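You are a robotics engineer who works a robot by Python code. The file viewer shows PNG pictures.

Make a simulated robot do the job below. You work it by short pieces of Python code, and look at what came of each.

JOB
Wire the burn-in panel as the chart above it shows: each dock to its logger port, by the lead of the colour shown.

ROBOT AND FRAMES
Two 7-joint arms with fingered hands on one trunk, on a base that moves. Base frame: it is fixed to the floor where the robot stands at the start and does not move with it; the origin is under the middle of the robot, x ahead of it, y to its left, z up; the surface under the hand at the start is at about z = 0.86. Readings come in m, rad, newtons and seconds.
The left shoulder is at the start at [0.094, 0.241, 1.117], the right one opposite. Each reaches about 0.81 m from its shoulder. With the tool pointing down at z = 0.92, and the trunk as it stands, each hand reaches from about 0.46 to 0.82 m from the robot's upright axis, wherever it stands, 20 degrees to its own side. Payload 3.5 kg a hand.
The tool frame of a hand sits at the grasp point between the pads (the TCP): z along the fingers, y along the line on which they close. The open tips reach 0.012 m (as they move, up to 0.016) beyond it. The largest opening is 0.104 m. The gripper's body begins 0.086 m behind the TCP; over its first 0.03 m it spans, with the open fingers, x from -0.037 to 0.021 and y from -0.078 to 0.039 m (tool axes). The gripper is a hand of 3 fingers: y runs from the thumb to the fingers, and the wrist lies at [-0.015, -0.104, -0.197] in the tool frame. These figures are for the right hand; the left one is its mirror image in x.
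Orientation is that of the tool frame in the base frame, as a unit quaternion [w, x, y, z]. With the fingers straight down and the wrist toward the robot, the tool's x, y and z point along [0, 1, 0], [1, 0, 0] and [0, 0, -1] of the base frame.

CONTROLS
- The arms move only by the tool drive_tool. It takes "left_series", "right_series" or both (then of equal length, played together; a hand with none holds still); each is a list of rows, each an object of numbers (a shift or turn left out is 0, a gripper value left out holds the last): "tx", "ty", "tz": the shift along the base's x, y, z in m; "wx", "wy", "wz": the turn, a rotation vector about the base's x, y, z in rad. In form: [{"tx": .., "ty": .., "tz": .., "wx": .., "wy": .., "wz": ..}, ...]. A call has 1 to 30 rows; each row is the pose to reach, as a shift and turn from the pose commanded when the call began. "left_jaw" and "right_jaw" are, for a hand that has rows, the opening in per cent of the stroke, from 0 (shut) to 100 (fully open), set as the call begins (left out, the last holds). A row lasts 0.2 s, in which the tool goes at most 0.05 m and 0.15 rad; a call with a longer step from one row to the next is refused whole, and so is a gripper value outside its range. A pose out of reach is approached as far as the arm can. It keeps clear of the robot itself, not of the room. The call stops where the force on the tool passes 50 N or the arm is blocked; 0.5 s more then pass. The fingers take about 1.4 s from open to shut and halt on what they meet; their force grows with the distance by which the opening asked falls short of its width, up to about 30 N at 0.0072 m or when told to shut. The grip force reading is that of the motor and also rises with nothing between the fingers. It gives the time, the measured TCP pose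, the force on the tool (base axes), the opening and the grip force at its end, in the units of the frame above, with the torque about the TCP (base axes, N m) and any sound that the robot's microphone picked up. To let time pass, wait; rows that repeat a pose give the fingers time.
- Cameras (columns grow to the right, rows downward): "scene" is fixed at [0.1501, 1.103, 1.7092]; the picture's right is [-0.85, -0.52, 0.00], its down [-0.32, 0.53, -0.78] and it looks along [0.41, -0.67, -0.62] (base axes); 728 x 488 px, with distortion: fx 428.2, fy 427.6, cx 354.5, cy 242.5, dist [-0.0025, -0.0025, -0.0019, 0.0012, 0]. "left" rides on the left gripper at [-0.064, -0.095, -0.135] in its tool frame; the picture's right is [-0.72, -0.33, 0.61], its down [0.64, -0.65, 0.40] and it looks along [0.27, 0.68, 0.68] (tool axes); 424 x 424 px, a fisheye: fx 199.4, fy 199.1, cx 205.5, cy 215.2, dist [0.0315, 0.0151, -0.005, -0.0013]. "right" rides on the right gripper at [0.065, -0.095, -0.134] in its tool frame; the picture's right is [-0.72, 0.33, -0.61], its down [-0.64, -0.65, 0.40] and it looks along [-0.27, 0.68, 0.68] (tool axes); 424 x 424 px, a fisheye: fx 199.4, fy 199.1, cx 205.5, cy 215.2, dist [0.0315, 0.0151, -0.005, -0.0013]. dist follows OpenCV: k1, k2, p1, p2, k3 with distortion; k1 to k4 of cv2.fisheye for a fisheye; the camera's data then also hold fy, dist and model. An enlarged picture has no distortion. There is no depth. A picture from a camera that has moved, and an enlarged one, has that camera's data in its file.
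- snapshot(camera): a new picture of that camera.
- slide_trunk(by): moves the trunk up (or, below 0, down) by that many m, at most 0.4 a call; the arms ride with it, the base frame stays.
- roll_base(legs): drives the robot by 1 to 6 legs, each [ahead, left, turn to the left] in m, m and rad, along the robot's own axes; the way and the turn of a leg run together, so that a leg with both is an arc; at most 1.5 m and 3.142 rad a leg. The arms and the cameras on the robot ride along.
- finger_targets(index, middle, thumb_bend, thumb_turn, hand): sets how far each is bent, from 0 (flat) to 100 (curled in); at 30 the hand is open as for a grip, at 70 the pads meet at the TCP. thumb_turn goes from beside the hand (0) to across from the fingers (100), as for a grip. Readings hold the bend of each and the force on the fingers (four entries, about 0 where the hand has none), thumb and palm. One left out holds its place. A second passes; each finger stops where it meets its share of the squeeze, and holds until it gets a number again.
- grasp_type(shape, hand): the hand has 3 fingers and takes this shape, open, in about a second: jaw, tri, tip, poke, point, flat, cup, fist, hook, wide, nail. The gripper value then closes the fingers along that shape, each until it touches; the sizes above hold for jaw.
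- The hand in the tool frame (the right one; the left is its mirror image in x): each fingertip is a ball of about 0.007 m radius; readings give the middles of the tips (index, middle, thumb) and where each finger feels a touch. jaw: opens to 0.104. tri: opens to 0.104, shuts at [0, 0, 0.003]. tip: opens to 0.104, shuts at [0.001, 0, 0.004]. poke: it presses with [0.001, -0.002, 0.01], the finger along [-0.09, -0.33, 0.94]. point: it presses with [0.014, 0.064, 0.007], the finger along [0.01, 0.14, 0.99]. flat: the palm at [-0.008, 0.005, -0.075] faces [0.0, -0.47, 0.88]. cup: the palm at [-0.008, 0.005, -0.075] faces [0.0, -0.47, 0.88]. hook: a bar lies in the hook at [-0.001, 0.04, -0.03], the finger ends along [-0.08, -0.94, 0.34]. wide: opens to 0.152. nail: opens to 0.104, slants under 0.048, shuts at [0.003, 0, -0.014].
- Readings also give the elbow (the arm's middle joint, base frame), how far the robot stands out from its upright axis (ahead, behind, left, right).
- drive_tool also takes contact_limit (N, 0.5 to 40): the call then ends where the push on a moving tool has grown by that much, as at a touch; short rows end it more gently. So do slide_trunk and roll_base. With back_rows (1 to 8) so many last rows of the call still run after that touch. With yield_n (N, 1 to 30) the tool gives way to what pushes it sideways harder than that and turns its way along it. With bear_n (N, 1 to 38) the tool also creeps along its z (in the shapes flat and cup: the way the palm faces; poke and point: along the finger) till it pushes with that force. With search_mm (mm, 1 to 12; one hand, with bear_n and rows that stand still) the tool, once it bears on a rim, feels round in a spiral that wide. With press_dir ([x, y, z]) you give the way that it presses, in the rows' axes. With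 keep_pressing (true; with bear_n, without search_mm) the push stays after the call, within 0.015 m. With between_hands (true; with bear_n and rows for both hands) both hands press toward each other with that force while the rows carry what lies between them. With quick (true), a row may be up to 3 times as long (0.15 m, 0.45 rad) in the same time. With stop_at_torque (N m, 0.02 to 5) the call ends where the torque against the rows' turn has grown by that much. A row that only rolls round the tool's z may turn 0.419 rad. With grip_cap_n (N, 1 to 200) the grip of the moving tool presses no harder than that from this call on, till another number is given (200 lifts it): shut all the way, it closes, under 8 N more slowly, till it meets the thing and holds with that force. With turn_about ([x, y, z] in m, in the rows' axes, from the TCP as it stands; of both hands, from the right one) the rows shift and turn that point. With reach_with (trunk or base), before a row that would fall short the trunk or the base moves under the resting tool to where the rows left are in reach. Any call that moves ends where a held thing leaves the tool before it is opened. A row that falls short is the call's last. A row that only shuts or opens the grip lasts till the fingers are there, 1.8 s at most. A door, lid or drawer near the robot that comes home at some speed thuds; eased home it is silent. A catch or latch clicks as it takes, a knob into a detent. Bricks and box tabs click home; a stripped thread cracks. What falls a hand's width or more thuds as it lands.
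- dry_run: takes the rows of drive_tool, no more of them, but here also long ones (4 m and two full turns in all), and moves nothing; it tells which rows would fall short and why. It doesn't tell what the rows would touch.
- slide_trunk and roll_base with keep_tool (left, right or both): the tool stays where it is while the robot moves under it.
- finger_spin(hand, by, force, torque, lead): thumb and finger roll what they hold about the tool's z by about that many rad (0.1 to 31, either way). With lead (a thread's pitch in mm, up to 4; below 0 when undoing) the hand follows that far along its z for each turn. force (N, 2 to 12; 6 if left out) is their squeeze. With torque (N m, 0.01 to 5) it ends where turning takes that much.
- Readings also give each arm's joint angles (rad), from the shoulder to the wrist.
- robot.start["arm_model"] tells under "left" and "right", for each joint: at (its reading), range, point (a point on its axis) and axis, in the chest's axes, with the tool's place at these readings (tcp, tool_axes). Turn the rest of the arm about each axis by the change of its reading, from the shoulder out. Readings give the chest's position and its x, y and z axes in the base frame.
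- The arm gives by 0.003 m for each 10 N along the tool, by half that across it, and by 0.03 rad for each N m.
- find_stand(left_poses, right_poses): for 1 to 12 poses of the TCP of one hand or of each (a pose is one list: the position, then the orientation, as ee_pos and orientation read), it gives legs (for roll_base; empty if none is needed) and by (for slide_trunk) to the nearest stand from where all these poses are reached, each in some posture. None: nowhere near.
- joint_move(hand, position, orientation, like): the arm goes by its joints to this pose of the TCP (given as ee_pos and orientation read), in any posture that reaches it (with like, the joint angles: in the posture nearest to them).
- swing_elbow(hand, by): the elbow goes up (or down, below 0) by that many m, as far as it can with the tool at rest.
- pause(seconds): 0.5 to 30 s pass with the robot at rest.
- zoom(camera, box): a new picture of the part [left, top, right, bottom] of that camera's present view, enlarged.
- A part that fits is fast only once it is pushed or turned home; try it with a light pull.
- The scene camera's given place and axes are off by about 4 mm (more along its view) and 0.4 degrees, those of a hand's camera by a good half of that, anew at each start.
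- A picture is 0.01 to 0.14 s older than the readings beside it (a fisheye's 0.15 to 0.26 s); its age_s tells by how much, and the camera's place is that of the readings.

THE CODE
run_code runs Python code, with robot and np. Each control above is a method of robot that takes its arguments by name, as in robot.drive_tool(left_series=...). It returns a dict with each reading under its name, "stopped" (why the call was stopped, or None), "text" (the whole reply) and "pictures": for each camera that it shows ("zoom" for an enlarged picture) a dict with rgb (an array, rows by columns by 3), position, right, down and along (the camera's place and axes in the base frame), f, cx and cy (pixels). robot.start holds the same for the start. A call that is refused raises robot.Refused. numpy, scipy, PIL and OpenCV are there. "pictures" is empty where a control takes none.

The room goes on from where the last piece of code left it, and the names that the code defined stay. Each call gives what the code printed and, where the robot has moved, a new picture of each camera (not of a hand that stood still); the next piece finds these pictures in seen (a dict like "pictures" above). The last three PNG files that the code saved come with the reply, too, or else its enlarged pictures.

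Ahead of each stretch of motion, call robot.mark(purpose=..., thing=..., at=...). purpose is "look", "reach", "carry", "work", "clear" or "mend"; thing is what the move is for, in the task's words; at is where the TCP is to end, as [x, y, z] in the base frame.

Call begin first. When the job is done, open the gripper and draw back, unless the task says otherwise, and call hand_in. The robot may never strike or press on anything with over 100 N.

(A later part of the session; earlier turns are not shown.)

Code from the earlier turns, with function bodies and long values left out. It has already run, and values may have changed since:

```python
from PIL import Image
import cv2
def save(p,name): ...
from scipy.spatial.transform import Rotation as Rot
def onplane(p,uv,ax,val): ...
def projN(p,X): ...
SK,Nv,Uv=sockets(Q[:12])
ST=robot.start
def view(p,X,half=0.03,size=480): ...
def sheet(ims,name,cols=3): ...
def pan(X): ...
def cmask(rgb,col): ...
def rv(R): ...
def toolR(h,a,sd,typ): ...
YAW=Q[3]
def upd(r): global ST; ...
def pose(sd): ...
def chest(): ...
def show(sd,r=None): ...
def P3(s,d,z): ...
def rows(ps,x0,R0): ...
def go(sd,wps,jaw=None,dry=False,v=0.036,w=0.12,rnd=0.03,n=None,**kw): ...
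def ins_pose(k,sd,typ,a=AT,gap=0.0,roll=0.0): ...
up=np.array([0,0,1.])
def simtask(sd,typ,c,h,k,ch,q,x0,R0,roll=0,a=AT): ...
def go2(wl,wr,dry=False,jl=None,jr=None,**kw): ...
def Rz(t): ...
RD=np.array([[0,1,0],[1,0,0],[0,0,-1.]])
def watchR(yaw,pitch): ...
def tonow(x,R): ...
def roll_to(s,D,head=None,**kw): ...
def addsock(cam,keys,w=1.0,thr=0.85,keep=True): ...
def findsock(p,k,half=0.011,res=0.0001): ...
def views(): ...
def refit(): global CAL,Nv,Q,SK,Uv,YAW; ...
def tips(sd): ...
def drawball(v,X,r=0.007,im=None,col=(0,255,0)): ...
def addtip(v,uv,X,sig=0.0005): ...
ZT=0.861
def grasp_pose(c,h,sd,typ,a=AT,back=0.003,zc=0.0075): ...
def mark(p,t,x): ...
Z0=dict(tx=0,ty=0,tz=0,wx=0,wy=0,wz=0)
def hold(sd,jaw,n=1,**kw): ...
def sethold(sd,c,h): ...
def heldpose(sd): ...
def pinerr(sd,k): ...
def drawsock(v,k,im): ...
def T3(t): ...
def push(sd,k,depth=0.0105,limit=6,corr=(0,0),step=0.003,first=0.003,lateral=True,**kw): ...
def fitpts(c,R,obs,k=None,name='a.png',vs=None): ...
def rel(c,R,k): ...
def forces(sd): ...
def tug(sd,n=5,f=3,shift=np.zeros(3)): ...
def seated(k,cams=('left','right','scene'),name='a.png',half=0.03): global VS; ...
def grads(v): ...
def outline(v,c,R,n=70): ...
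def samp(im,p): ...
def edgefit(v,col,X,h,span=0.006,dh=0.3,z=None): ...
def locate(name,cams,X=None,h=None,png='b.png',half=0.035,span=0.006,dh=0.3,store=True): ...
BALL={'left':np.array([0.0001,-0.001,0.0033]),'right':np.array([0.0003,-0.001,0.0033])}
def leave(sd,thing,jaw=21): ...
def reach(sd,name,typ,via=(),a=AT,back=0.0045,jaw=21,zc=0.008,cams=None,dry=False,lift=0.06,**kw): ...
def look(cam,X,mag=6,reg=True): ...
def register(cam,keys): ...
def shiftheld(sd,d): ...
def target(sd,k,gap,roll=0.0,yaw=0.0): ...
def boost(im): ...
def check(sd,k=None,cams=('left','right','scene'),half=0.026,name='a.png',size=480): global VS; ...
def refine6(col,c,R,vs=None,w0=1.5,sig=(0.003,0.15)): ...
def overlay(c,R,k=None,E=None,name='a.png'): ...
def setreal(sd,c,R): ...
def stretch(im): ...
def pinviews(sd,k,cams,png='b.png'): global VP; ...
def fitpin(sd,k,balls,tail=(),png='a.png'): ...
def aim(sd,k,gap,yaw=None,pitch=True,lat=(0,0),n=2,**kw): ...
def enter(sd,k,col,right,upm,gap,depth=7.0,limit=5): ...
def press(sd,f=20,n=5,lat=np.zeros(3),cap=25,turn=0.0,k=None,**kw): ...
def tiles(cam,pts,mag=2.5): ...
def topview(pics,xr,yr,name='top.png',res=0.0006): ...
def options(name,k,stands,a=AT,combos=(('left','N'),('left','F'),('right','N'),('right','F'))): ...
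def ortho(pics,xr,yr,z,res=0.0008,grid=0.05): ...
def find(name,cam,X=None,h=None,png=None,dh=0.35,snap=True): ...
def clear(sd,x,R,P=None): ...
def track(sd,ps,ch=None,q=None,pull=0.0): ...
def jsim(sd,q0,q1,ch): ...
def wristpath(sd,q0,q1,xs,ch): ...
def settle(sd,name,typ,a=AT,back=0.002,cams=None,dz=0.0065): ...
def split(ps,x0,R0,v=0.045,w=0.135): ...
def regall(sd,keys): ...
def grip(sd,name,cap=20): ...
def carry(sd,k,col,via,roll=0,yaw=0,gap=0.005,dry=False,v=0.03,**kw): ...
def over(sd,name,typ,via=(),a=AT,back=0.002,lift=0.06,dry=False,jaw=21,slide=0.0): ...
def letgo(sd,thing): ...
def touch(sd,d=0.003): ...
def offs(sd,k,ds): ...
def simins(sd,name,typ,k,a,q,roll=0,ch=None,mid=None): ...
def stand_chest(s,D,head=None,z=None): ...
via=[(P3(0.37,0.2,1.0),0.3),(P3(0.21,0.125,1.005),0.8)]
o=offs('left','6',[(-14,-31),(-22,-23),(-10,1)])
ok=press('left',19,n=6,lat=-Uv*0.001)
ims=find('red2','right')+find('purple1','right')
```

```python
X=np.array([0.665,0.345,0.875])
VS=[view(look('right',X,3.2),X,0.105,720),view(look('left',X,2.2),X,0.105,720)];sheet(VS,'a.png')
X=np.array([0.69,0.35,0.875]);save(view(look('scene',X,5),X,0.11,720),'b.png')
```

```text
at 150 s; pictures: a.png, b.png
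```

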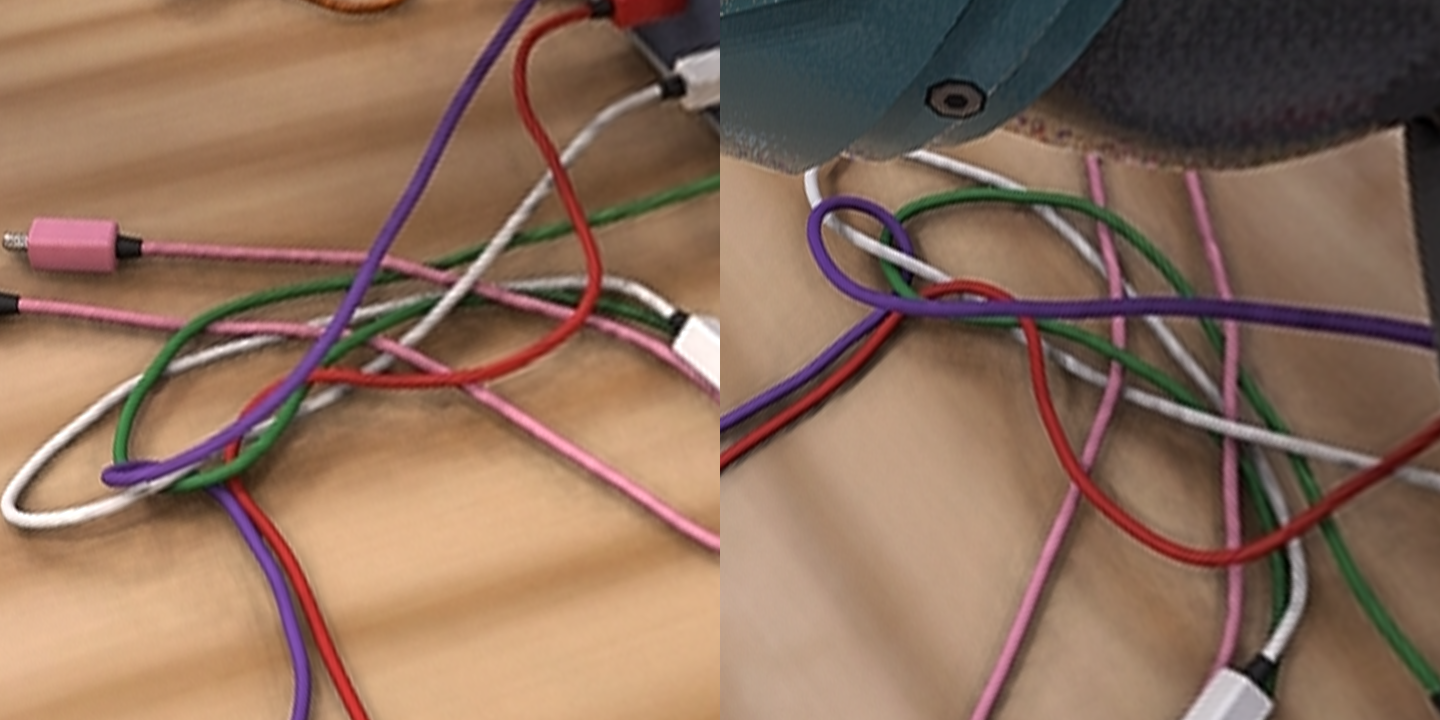

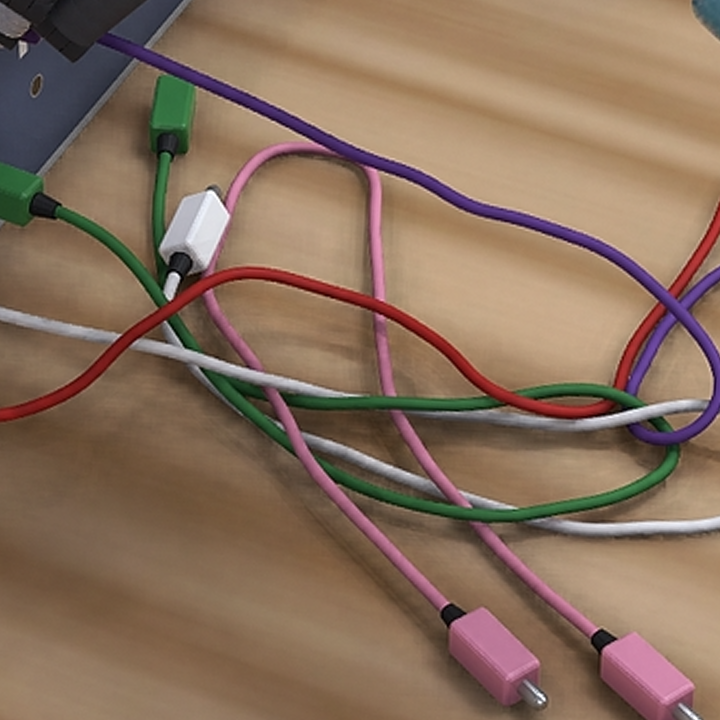

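```python
X=np.array([0.745,0.30,0.868])
V3=[view(look(c,X,m),X,0.075,600) for c,m in(('scene',6),('right',4),('left',3))]
def dmap(v,col):
    m=cmask(v['rgb'],col).astype(np.uint8);m=cv2.morphologyEx(m,cv2.MORPH_OPEN,np.ones((3,3),np.uint8))
    return (cv2.distanceTransform(m,cv2.DIST_L2,3)-cv2.distanceTransform(1-m,cv2.DIST_L2,3)).astype(np.float32)
def trace(col,vs,step=28,zr=(0.86,0.92)):
    D=[cv2.GaussianBlur(dmap(v,col),(0,0),1.5) for v in vs];d0=D[0].copy();out=[]
    while d0.max()>3:
        y,x=np.unravel_index(d0.argmax(),d0.shape);cv2.circle(d0,(int(x),int(y)),step,-1,-1)
        zs=np.arange(*zr,0.0005);P=np.array([onplane(vs[0],(x,y),2,z) for z in zs])
        sc=sum(samp(Dk,projN(v,P))[:,0] for v,Dk in zip(vs[1:],D[1:]));i=sc.argmax();out.append(np.r_[pan(P[i])[:2],P[i][2]-ZT,sc[i]])
    return np.array(sorted(out,key=lambda o:o[0]))
print((trace('pink',V3,zr=(0.858,0.89))*[1000,1000,1000,1]).round(0))
sheet([cv2.resize(v['rgb'],(480,480)) for v in V3],'a.png')
```

```text
[[161. 139.   9. -14.]
 [167. 133.  10. -15.]
 [174. 126.  11. -15.]
 [182. 168.   4.  -0.]
 [186. 116.   5. -12.]
 [187. 162.   5.  -3.]
 [192. 107.   9.   2.]
 [193. 155.   5.  -6.]
 [198.  99.   8.   2.]
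 [201. 147.   7.  -4.]
 [209. 143.   9.   1.]
 [209.  88.   4.  -3.]
 [216.  79.   5.   2.]
 [220. 136.   8.  -4.]
 [228. 132.   9.  -1.]
 [229.  72.   5.   2.]
 [239. 126.   8.   0.]
 [249. 121.   7.   1.]
 [261.  63.   3.   3.]
 [264. 113.   5.   0.]
 [271.  60.   4.   4.]
 [275. 108.   5.   1.]
 [279.  61.   6.  10.]
 [286. 103.   4.   0.]
 [291.  61.   3.  12.]
 [297.  97.   3.   1.]
 [298.  66.   3.  10.]
 [302.  73.   3.   7.]]
at 150 s; pictures: a.png
```

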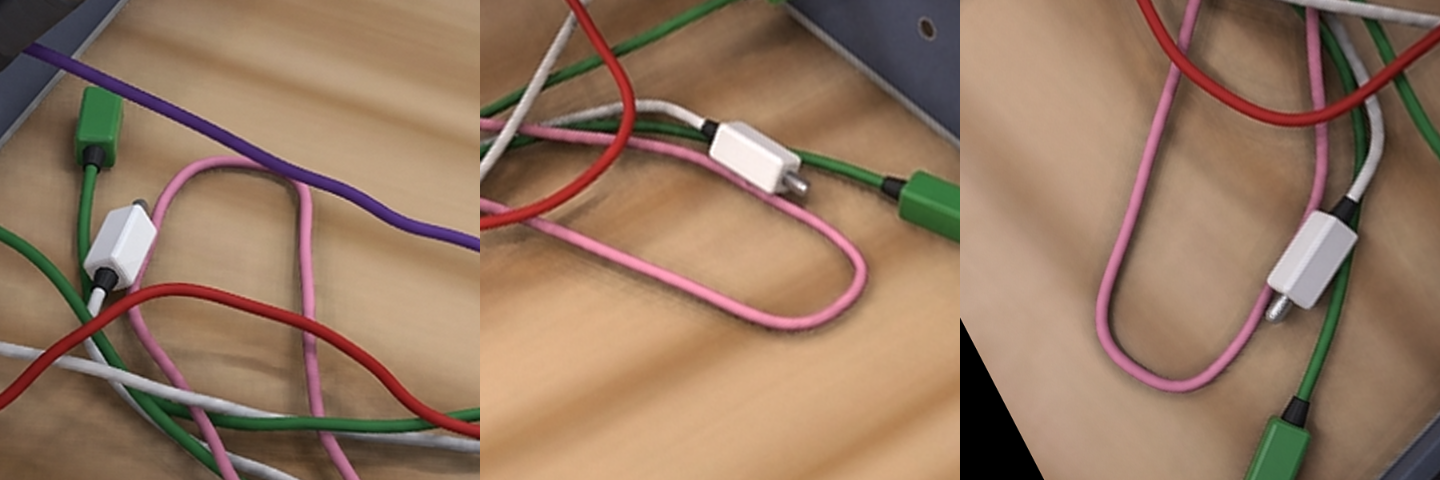

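```python
for uv in[(200,250),(290,248),(350,265),(290,195),(290,290)]: print(pan(onplane(VS[1],uv,2,ZT+0.008)))
pegc=onplane(VS[1],(275,246),2,ZT+0.008);e=onplane(VS[1],(350,265),2,ZT+0.008)-onplane(VS[1],(200,245),2,ZT+0.008);hp=np.arctan2(e[1],e[0]);print(pan(pegc),np.degrees(hp))
Rpeg=Rz(hp)@RD;xpeg=np.array([pegc[0],pegc[1],ZT+0.009])-Rpeg@BALL['left']
Rdr=toolR(YAW,np.radians(18),'right','N');xdr=P3(0.302,0.081,ZT+0.009)-Rdr@BALL['right']
xl,Rl=pose('left');xr,Rr=pose('right')
WL=[(xl-Rl[:,2]*0.05,Rl),(xpeg+up*0.12,Rpeg),(xpeg+up*0.03,Rpeg)]
WR=[(xr+(xdr+up*0.1-xr)*0.35-Nv*0.02,Rot.from_rotvec(rv(Rdr@Rr.T)*0.6).as_matrix()@Rr),(xdr+up*0.09-Nv*0.02+Uv*0.02,Rdr),(xdr+up*0.02,Rdr)]
go2(WL,WR,dry=True)
```

```text
[ 0.2154  0.2253 -0.0321]
[ 0.1936  0.2077 -0.0321]
[ 0.1832  0.191  -0.0321]
[ 0.1816  0.2225 -0.0321]
[ 0.2028  0.1964 -0.0321]
[ 0.1967  0.2113 -0.0321] 51.103788002452
16 rows every row is in reach
left fingertips at the last pose, as now bent (base frame): [[0.621, 0.352, 0.9], [0.606, 0.347, 0.963], [0.608, 0.334, 0.901]]
right fingertips at the last pose, as now bent (base frame): [[0.747, 0.32, 0.889], [0.763, 0.324, 0.893], [0.773, 0.206, 0.891]]
  track: err 0.0296 margin 0.00 (end 0.17) elbow z 1.109 panel 0.014 bench 0.051 [ 1.03  0.3  -1.47  1.68  0.4  -1.84  2.01]
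  track: err 0.0000 margin 0.47 (end 0.52) elbow z 1.134 panel 0.049 bench 0.040 [ 1.03  0.12 -1.04  0.84  1.32 -0.9  -1.27]
at 150 s; pictures: scene
```

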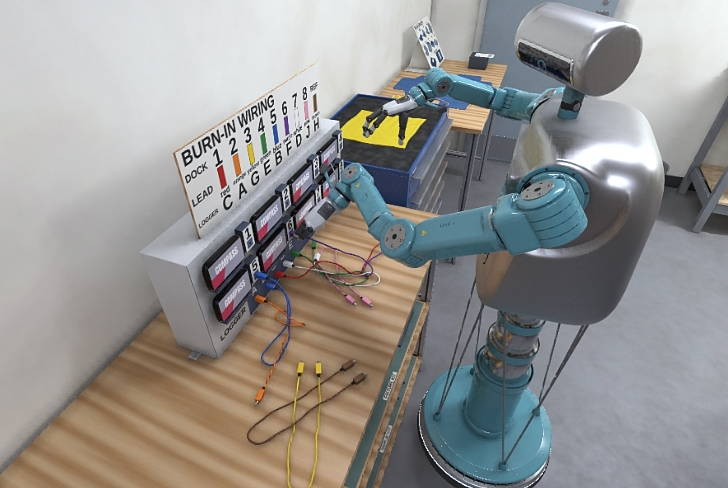

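```python
v0=letgo('left','purple plug in dock 6')
Rpeg=Rz(np.radians(20))@RD;xpeg=P3(0.197,0.212,ZT+0.009)-Rpeg@BALL['left']
mark('reach','pink lead, to draw it out of the knot',xdr)
upd(robot.grasp_type(shape='tip',hand='right'))
xl,Rl=pose('left');xr,Rr=pose('right')
WL=[(xl-Rl[:,2]*0.05,Rl),(xpeg+up*0.13-Uv*0.03,Rpeg),(xpeg+up*0.035-Uv*0.005,Rpeg)]
WR=[(xr+(xdr+up*0.1-xr)*0.35-Nv*0.02,Rot.from_rotvec(rv(Rdr@Rr.T)*0.6).as_matrix()@Rr),(xdr+up*0.09-Nv*0.02+Uv*0.02,Rdr),(xdr+up*0.02,Rdr)]
go2(WL,WR,jr=19)
X=P3(0.23,0.15,0.875);VS=[view(look(c,X,m),X,0.12,480) for c,m in(('left',1.4),('right',1.5),('scene',5))];sheet(VS,'a.png')
```

```text
left t 151.4 stop: None | tcp [0.7821 0.3923 0.9975] pan [0.177  0.0394 0.0964] F [0.1, -0.1, 0.0] w 0.025 grip 0.0 
   q [1.009, -0.042, -1.002, 1.065, -0.185, -1.789, 2.546] elbow [0.4392, 0.4243, 1.1298]
   fingers [0.0, 0.0, 0.0, 0.0, 0.0, 0.1] [[-0.0012, 0.0181, 0.0024], [0.0089, -0.0044, -0.049], [-0.0003, -0.0188, 0.0036]]
left t 156.7 stop: None | tcp [0.6118 0.3481 0.9096] pan [0.1907 0.2148 0.0085] F [-1.0, -0.3, 0.2] w 0.0249 grip 0.1 
   q [0.869, 0.482, -1.312, 1.892, 0.253, -1.574, 1.445] elbow [0.3674, 0.5654, 1.1002]
right t 156.7 stop: None | tcp [0.7618 0.2647 0.8908] pan [ 0.2991  0.0817 -0.0103] F [0.2, -0.7, 0.5] w 0.0209 grip 0.1 
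   q [1.03, 0.113, -1.021, 0.834, 1.314, -0.909, -1.283] elbow [0.5213, -0.0228, 1.1339]
at 157 s; pictures: scene, right, left, a.png
```

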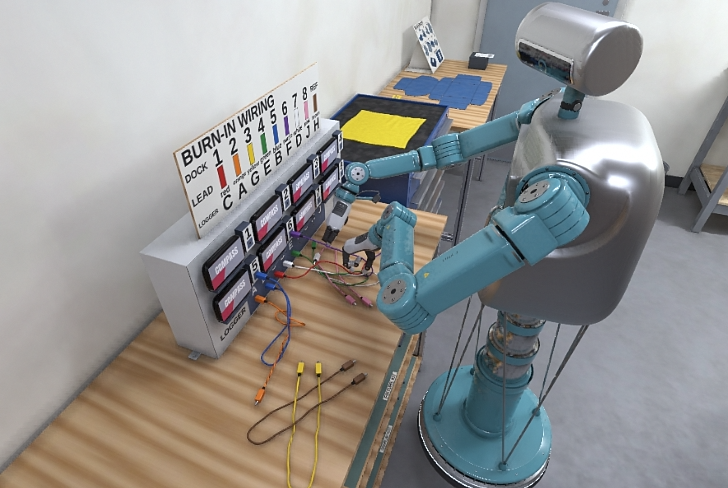

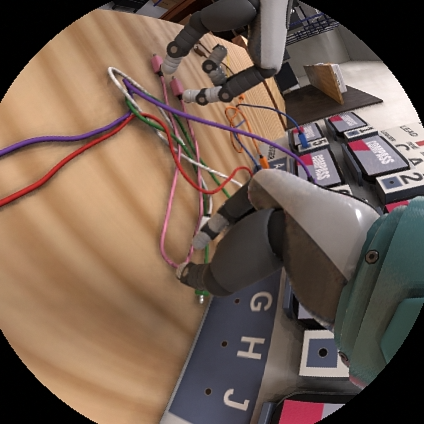

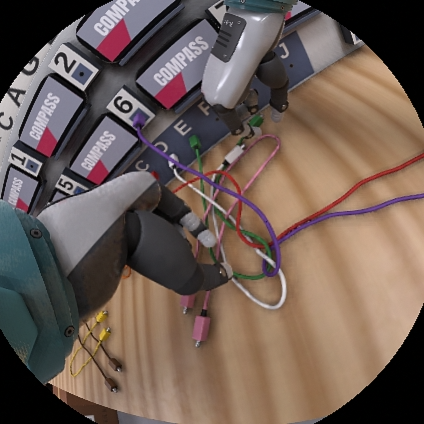

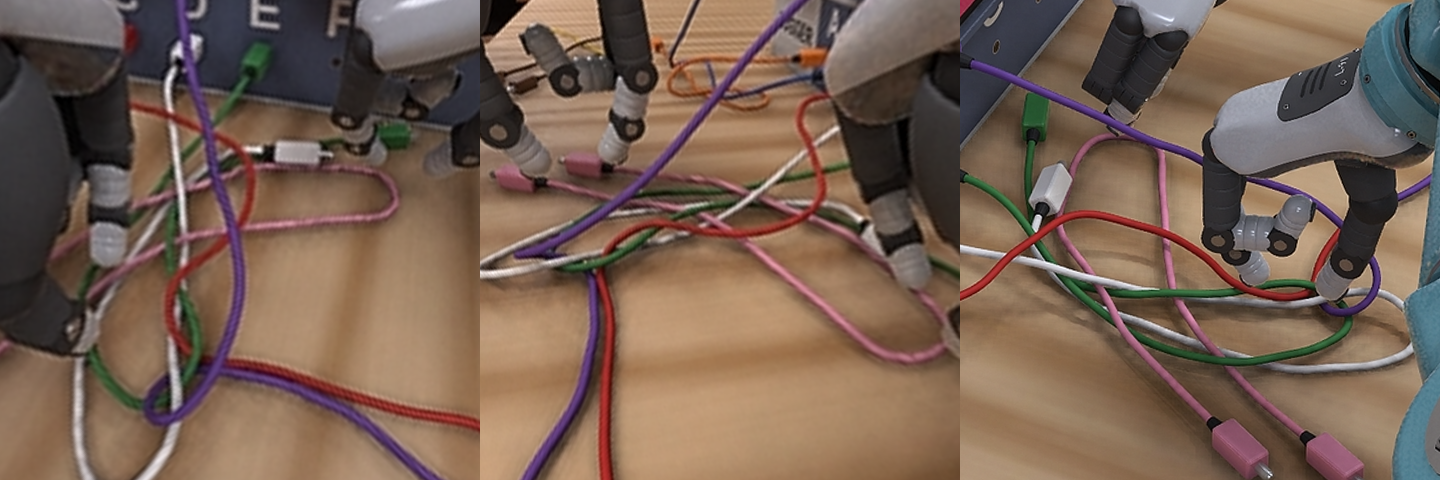

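```python
pts=[xpeg+Rpeg@[0,0.008,0.0033],xpeg+Rpeg@[0,-0.009,0.0033],xdr+Rdr@[0,0.017,0.004],xdr+Rdr@[0,-0.018,0.003]]
ims=[]
for v in VS:
    im=v['rgb'].copy()
    for p in pts: im=drawball(v,p-up*0.003,0.006,im)
    ims.append(im)
sheet(ims,'a.png')
```

```text
at 157 s; pictures: a.png
```

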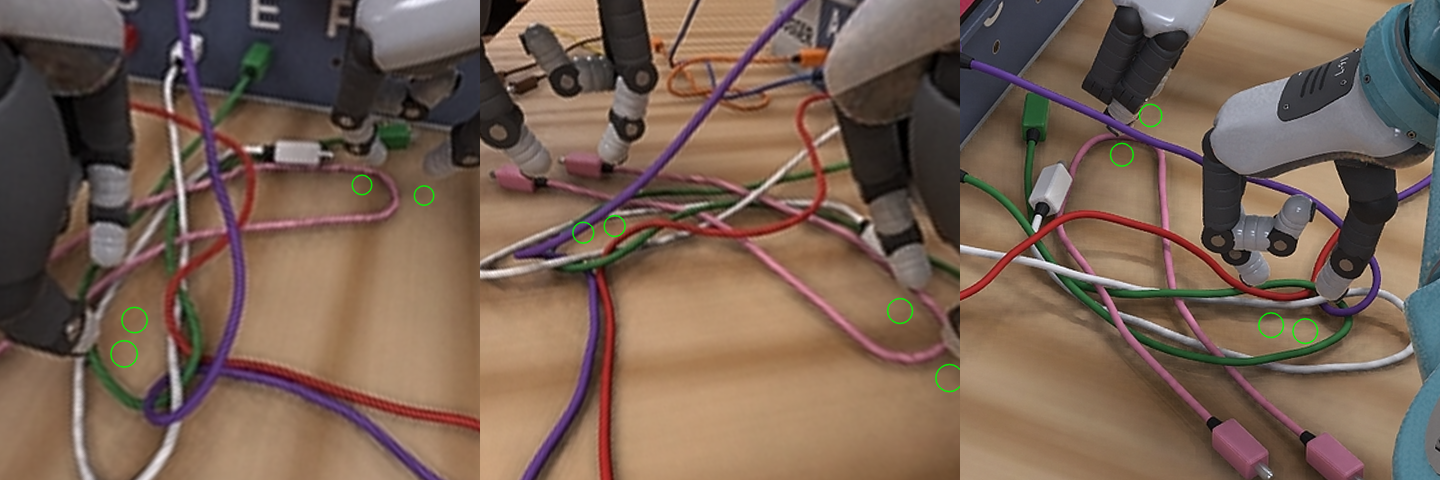

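```python
mark('reach','green and white leads, to hold them back',xpeg)
go('left',[(xpeg+up*0.006,Rpeg)],jaw=2,v=0.012,n=4,grip_cap_n=6)
touch('left',0.008)
mark('reach','pink lead, to draw it out of the knot',xdr)
x0,R0=pose('right');ps=[(xdr+up*d,Rdr) for d in(0.013,0.008,0.003,-0.002,-0.005)]
upd(robot.drive_tool(right_series=rows(ps,x0,R0),contact_limit=2.5));show('right');print(tips('right')[[0,2],2])
hold('right',0,grip_cap_n=10)
X=xdr;sheet([view(look(c,X,m),X,0.035,480) for c,m in(('left',5),('right',5),('scene',6))],'a.png')
```

```text
left t 158.0 stop: None | tcp [0.6164 0.3423 0.8783] pan [ 0.1972  0.2113 -0.0228] F [-0.1, 0.3, 0.0] w 0.0066 grip 3.4 
   q [0.831, 0.447, -1.333, 1.796, 0.201, -1.497, 1.456] elbow [0.3627, 0.5547, 1.0939]
left t 158.7 stop: None | tcp [0.6162 0.343  0.8723] pan [ 0.1965  0.2114 -0.0288] F [0.5, 0.2, 1.5] w 0.004 grip 0.1 
   q [0.82, 0.443, -1.337, 1.777, 0.188, -1.478, 1.457] elbow [0.361, 0.5562, 1.0927]
   tips z [0.8687 0.869 ]
right t 160.4 stop: stopped in row 5 (right hand): the force on the tool changed by as much as was asked; the commanded pose now lies on the row's line, as far along as the tool got | tcp [0.7614 0.2621 0.8727] pan [ 0.3016  0.0826 -0.0284] F [0.2, -0.7, 0.3] w 0.021 grip 0.0 
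   q [1.011, 0.082, -1.007, 0.75, 1.33, -0.88, -1.36] elbow [0.5157, -0.0141, 1.1295]
[0.8694 0.8697]
right t 161.3 stop: None | tcp [0.7616 0.2623 0.8731] pan [ 0.3014  0.0823 -0.028 ] F [0.1, 0.0, 0.5] w 0.0069 grip 0.0 
   q [1.011, 0.082, -1.007, 0.752, 1.33, -0.88, -1.358] elbow [0.5157, -0.0141, 1.1295]
   fingers [1.2, 0.1, 0.0, 0.1, 0.0, 0.0] [[0.001, 0.0098, 0.0038], [-0.0087, -0.0044, -0.0467], [-0.0008, -0.0101, 0.0034]]
at 161 s; pictures: scene, right, left, a.png
```

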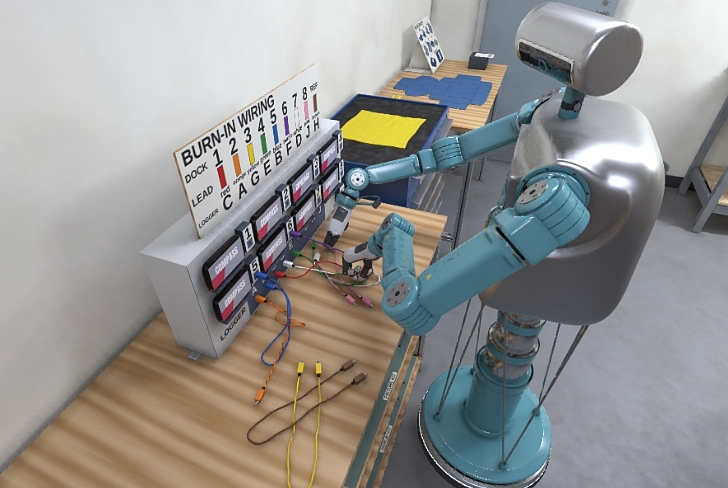

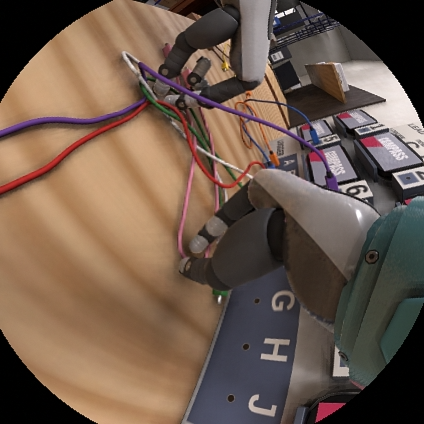

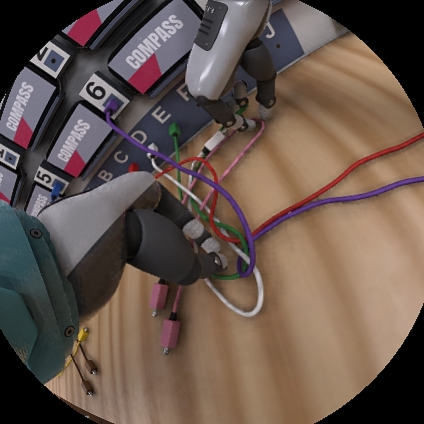

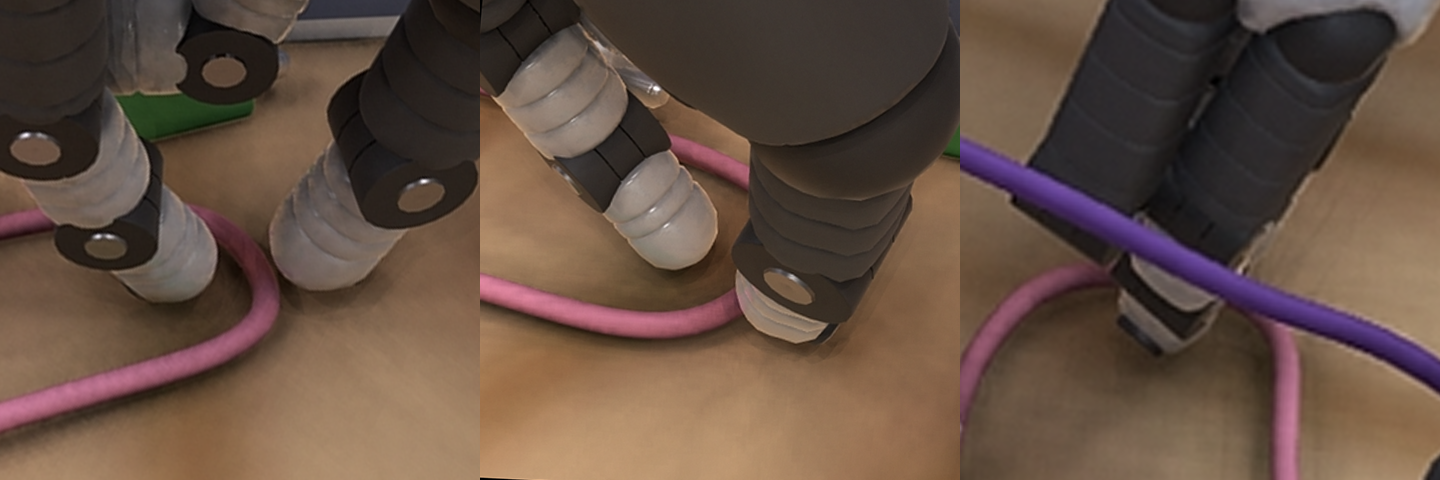

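```python
def drag(sd,dv,n,f=2.0,still=0,**kw):
    rw=[Z0]*still+[T3(dv*t) for t in (1-np.cos(np.pi*np.arange(1,n+1)/n))/4+np.arange(1,n+1)/n/2]
    upd(robot.drive_tool(**{sd+'_series':rw},bear_n=f,press_dir=[0,0,-1],**kw));show(sd);forces(sd)
mark('work','draw the pink lead out of the knot',P3(0.39,0.095,0.873))
drag('right',Uv*0.09-Nv*0.012,8,still=2)
forces('left')
X=P3(0.25,0.15,0.87);VS=[view(look(c,X,m),X,0.14,720) for c,m in(('left',1.2),('scene',4))];sheet(VS,'a.png')
```

```text
right t 163.8 stop: None | tcp [0.7669 0.173  0.8742] pan [ 0.3902  0.0928 -0.0269] F [-1.1, 1.0, 2.8] w 0.0 grip 10.2 
   q [0.923, 0.335, -0.948, 1.005, 1.368, -0.951, -1.386] elbow [0.5084, -0.0938, 1.1134]
   force right -1.2 out 0.9 up 2.8 [0.0, 0.0, 0.0, 0.1, 0.1, 0.0] [0.0018, 0.0069, 0.0051] [-0.0007, -0.0003, 0.0031]
   force right 0.3 out 0.2 up 1.2 [1.0, 0.0, 0.0, 0.1, 0.0, 0.1] [-0.0009, 0.0075, 0.0047] [0.0006, -0.009, 0.0033]
at 164 s; pictures: scene, right, a.png
```

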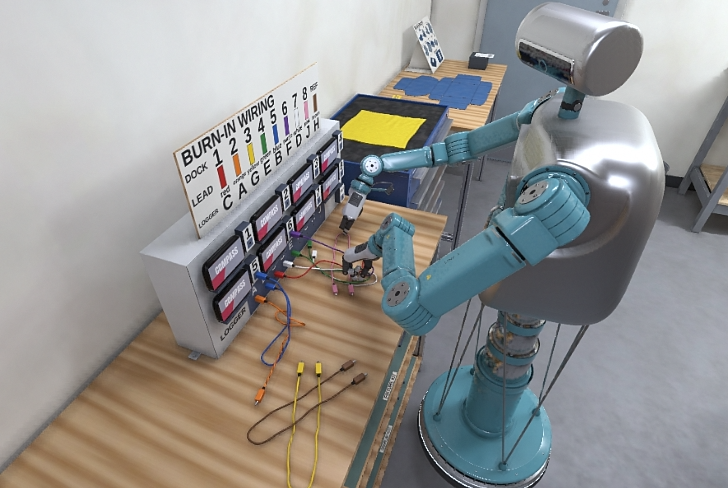

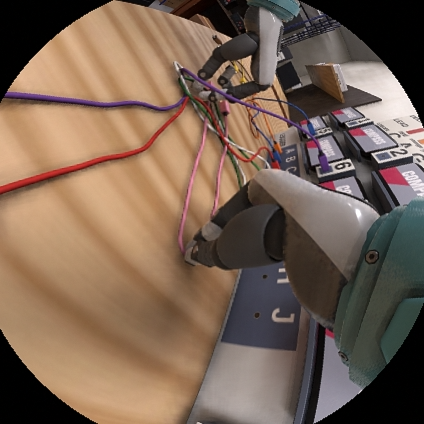

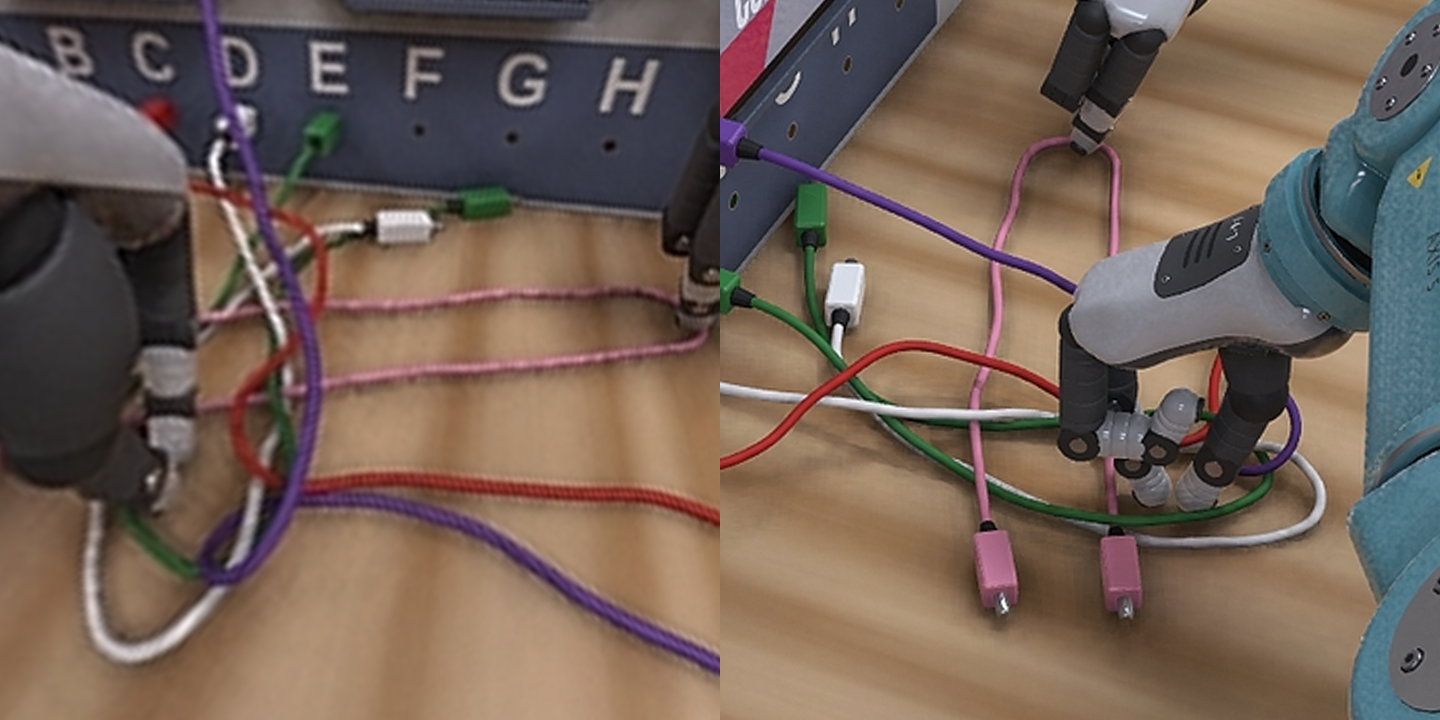

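```python
mark('work','draw the pink lead out of the knot',P3(0.46,0.105,0.873))
drag('right',Uv*0.07-Nv*0.012,8,f=2.5)
forces('left')
X=P3(0.25,0.15,0.87);VS=[view(look(c,X,m),X,0.13,720) for c,m in(('left',1.2),('scene',4))];sheet(VS,'a.png')
```

```text
right t 165.9 stop: None | tcp [0.766  0.1011 0.8737] pan [ 0.4609  0.1063 -0.0274] F [-0.1, 2.6, 3.4] w 0.0 grip 10.2 
   q [0.864, 0.489, -0.881, 1.094, 1.442, -1.0, -1.478] elbow [0.4946, -0.139, 1.1128]
   force right -2.6 out -0.4 up 3.4 [0.0, 0.1, 0.0, 0.1, 0.0, 0.0] [0.0018, 0.0069, 0.0051] [-0.0007, -0.0003, 0.0031]
   force right 2.3 out -0.2 up 0.3 [0.9, 0.0, 0.1, 0.1, 0.0, 0.0] [-0.0009, 0.0075, 0.0047] [0.0006, -0.009, 0.0033]
at 166 s; pictures: scene, right, a.png
```

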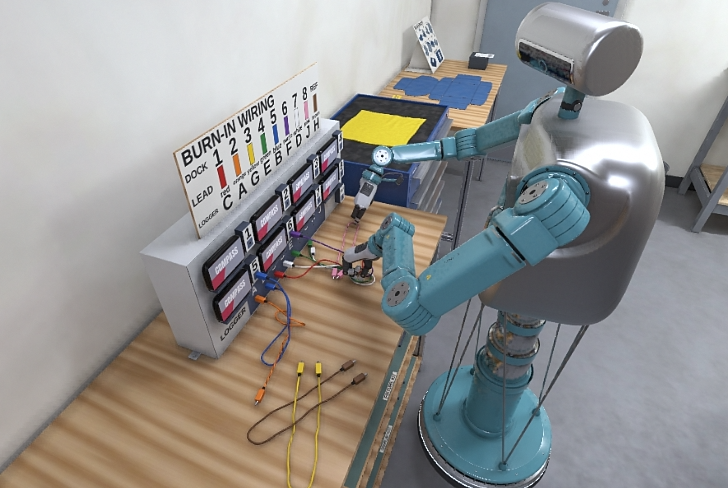

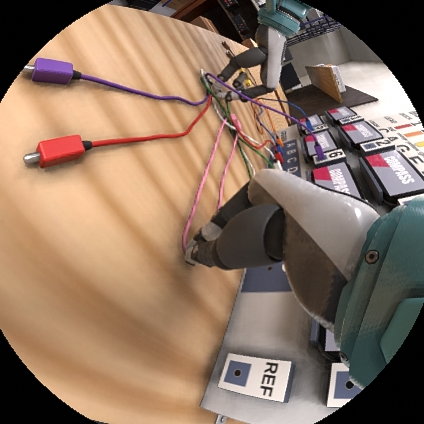

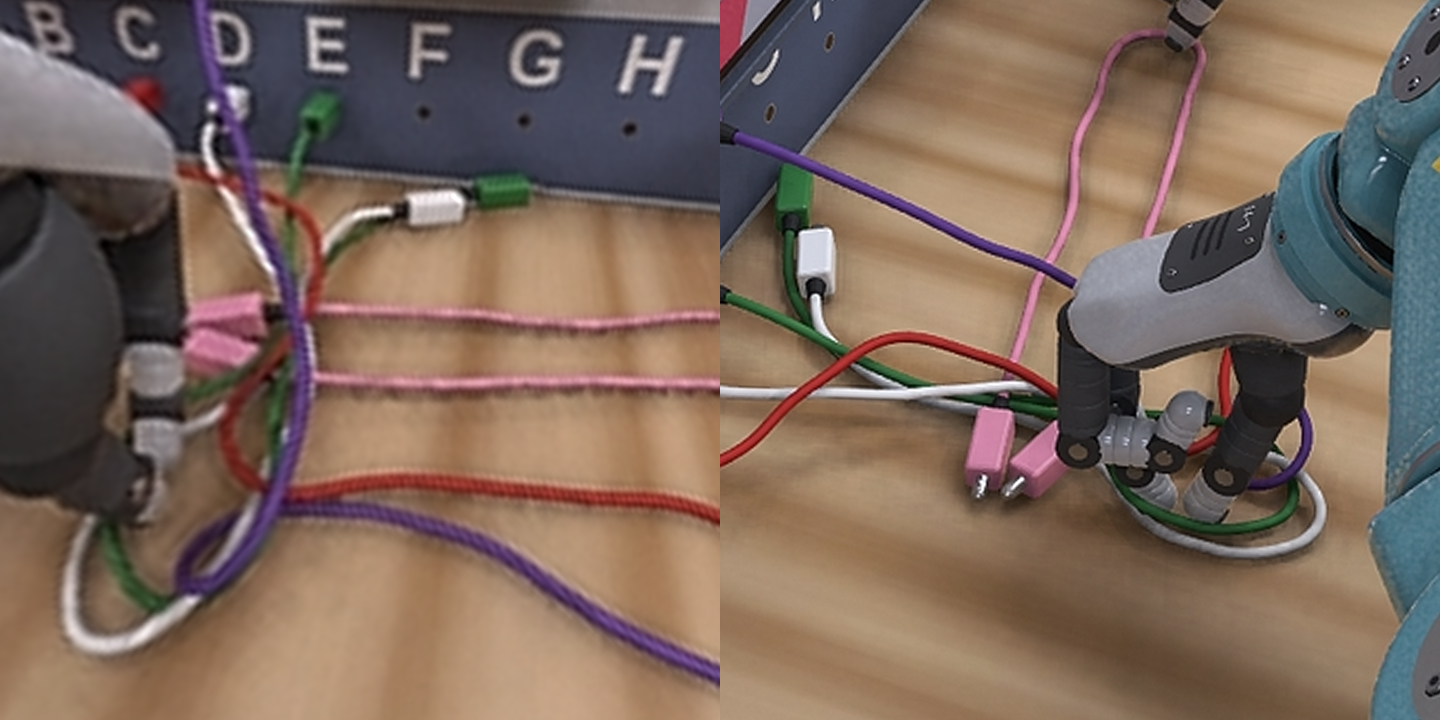

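```python
import inspect
show('left'); show('right')
```

```text
left t 165.9 stop: None | tcp [0.6176 0.3419 0.8726] pan [ 0.1978  0.2102 -0.0285] F [0.6, -2.2, 0.3] w 0.0032 grip 0.1 
   q [0.82, 0.443, -1.337, 1.778, 0.19, -1.478, 1.457] elbow [0.361, 0.5562, 1.0927]
right t 165.9 stop: None | tcp [0.766  0.1011 0.8737] pan [ 0.4609  0.1063 -0.0274] F [-0.1, 2.6, 3.4] w 0.0 grip 10.2 
   q [0.864, 0.489, -0.881, 1.094, 1.442, -1.0, -1.478] elbow [0.4946, -0.139, 1.1128]
at 166 s; pictures: none, as the robot has not moved
```

```python
r=robot.snapshot(camera='scene');Image.fromarray(r['pictures']['scene']['rgb']).resize((1456,976),Image.LANCZOS).save('s.png')
X=P3(0.22,0.13,ZT+0.005)
sheet([view(look('scene',X,4),X,0.13,700),view(look('left',X,2),X,0.1,700)],'a.png')
```

```text
at 166 s; pictures: s.png, a.png
```

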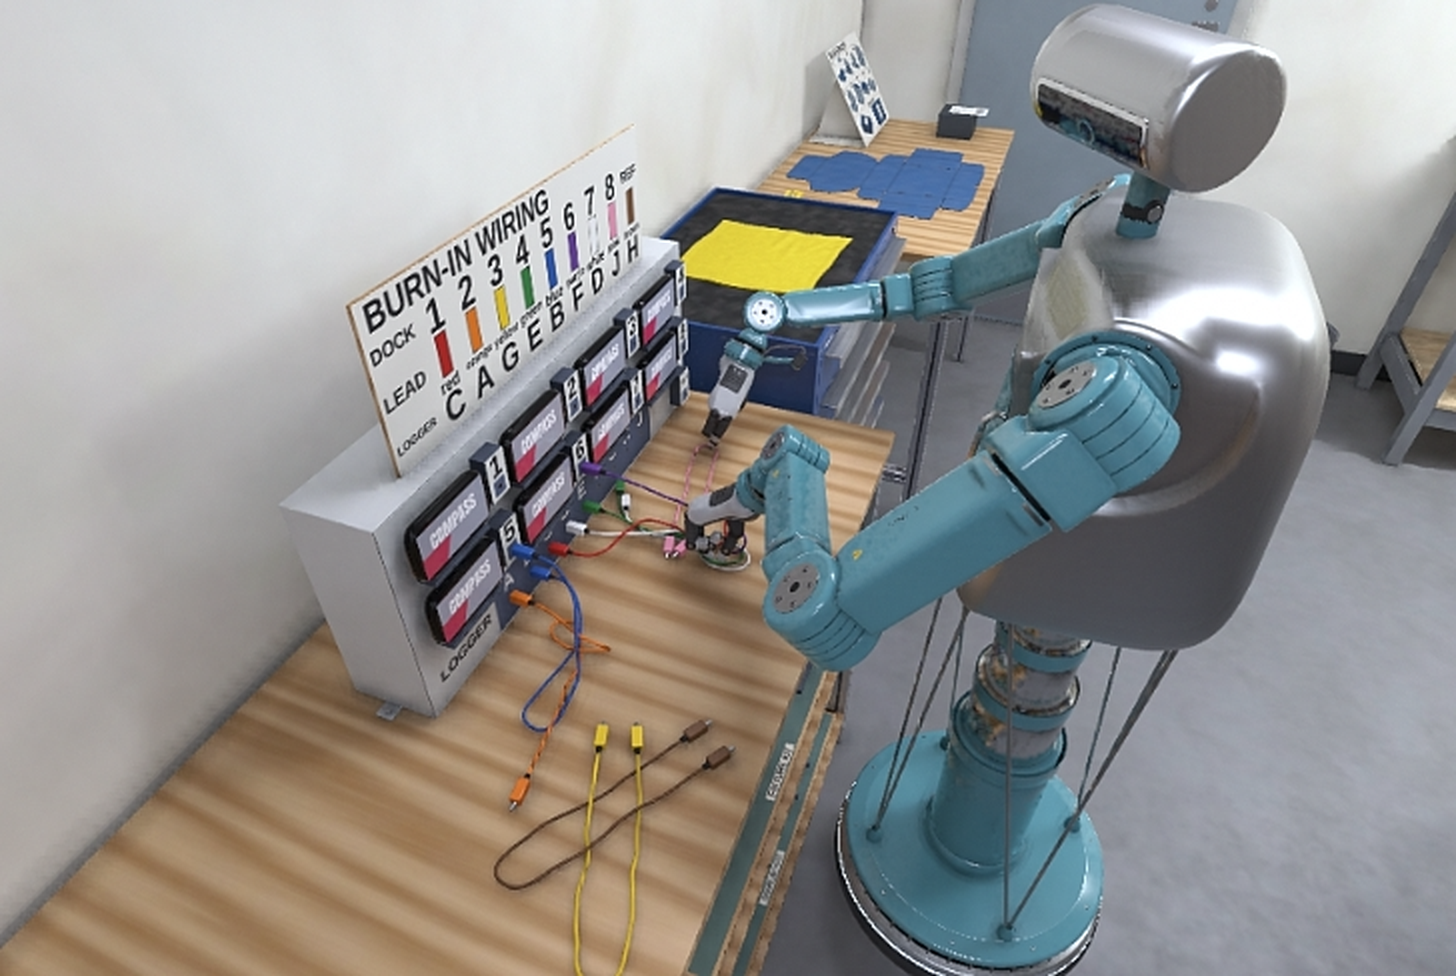

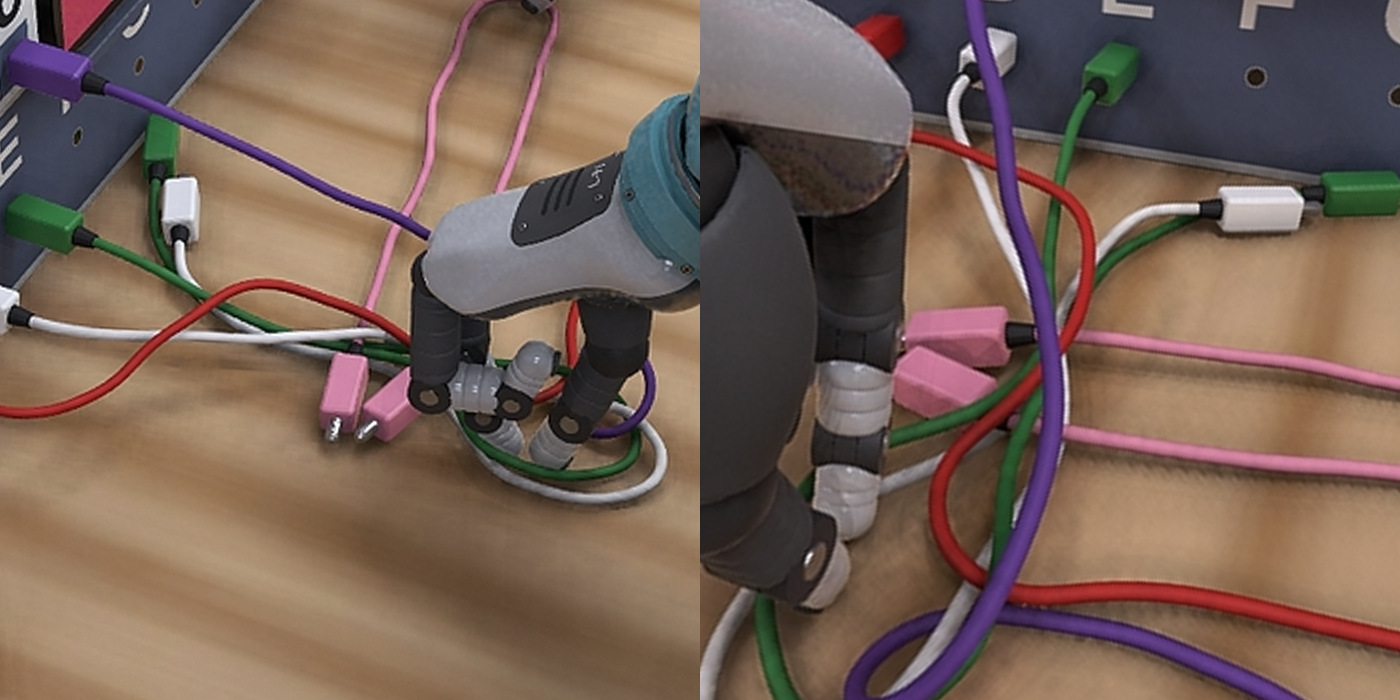

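```python
X=P3(0.2,0.15,ZT+0.008)
sheet([boost(view(look(c,X,m),X,0.045,560)['rgb']) for c,m in(('scene',6),('left',4),('right',6))],'a.png')
r=robot.snapshot(camera='right');Image.fromarray(r['pictures']['right']['rgb']).resize((848,848),Image.LANCZOS).save('s.png')
```

```text
at 166 s; pictures: a.png, s.png
```

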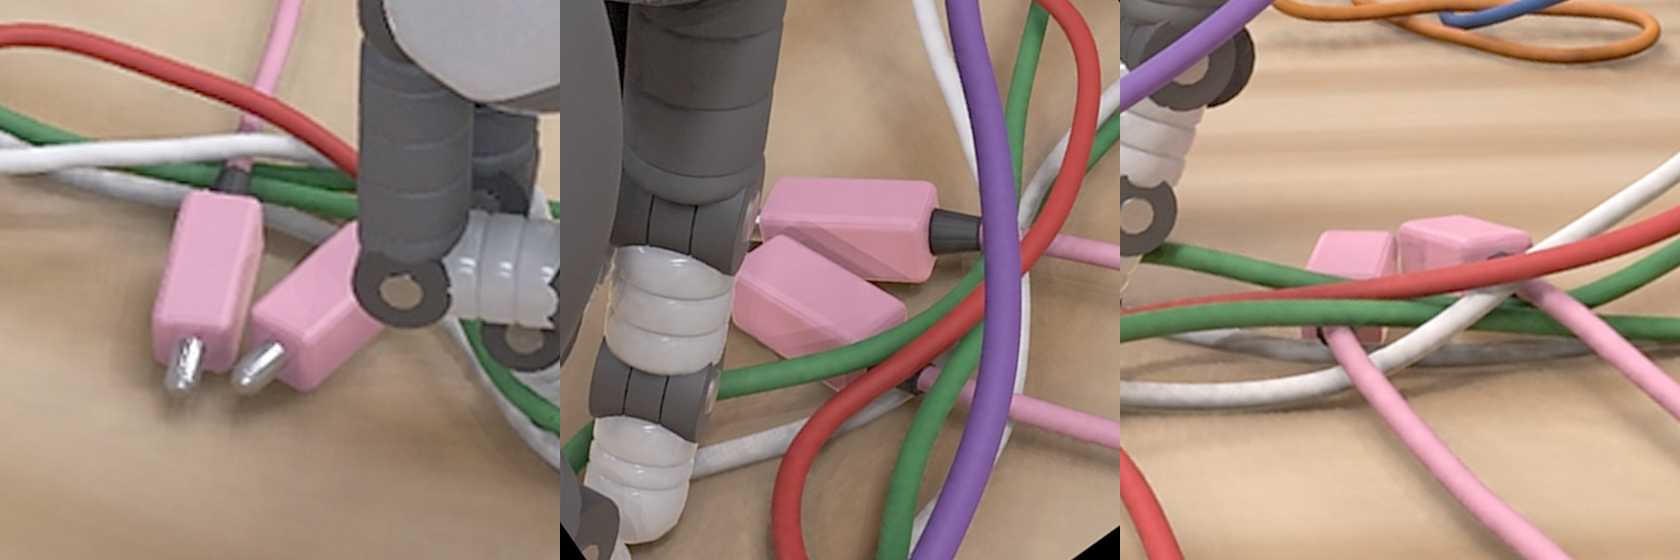

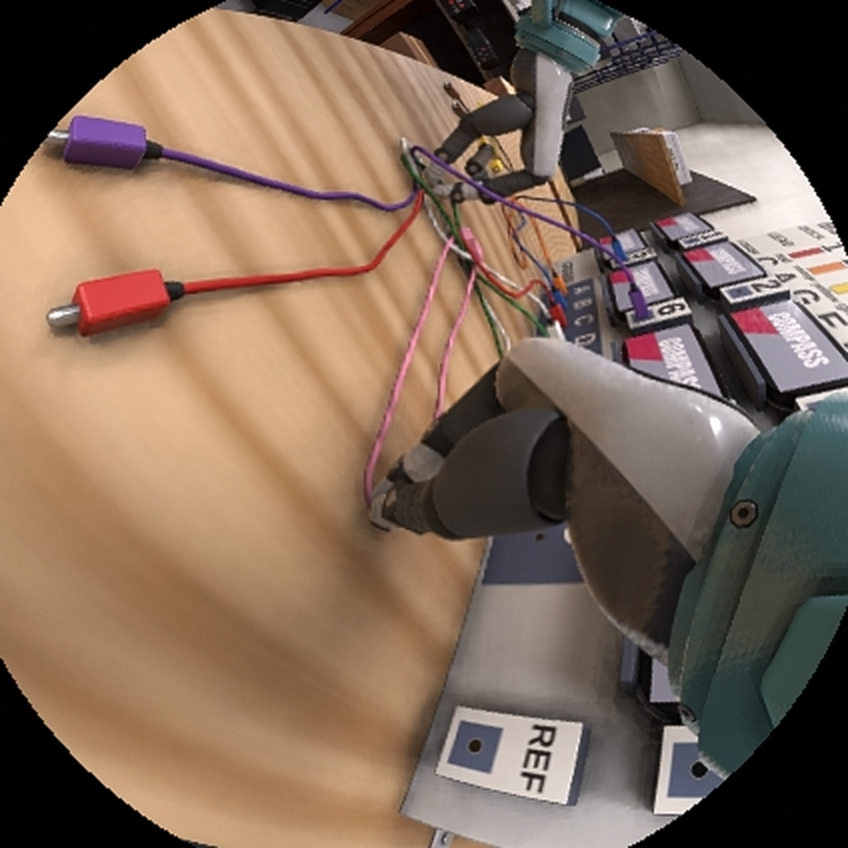

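```python
x,R=pose('right');mark('work','draw the pink lead out from between the other leads',x+Uv*0.05)
drag('right',Uv*0.05,5,f=2.5);show('left');forces('left')
X=P3(0.23,0.14,ZT+0.008)
sheet([boost(view(look(c,X,m),X,0.08,560)['rgb']) for c,m in(('scene',5),('left',2.5),('right',4))],'a.png')
```

```text
right t 167.6 stop: None | tcp [0.7744 0.0532 0.8754] pan [ 0.5095  0.1064 -0.0257] F [-2.2, 3.4, 2.3] w 0.0 grip 9.5 
   q [0.852, 0.553, -0.826, 1.047, 1.517, -1.052, -1.604] elbow [0.4894, -0.159, 1.1175]
   force right -3.7 out 1.6 up 2.3 [0.0, 0.1, 0.0, 0.0, 0.0, 0.0] [0.0006, 0.0088, 0.006] [-0.0006, 0.0014, 0.0036]
left t 167.6 stop: None | tcp [0.6177 0.3422 0.8725] pan [ 0.1975  0.21   -0.0286] F [1.8, -1.7, 0.8] w 0.0032 grip 0.1 
   q [0.82, 0.443, -1.337, 1.777, 0.19, -1.478, 1.457] elbow [0.361, 0.5562, 1.0927]
   force right 2.0 out -1.5 up 0.8 [0.0, 0.0, 0.1, 0.1, 0.0, 0.0] [-0.0009, 0.0075, 0.0047] [-0.0005, -0.0079, 0.0031]
at 172 s; pictures: scene, right, a.png
```

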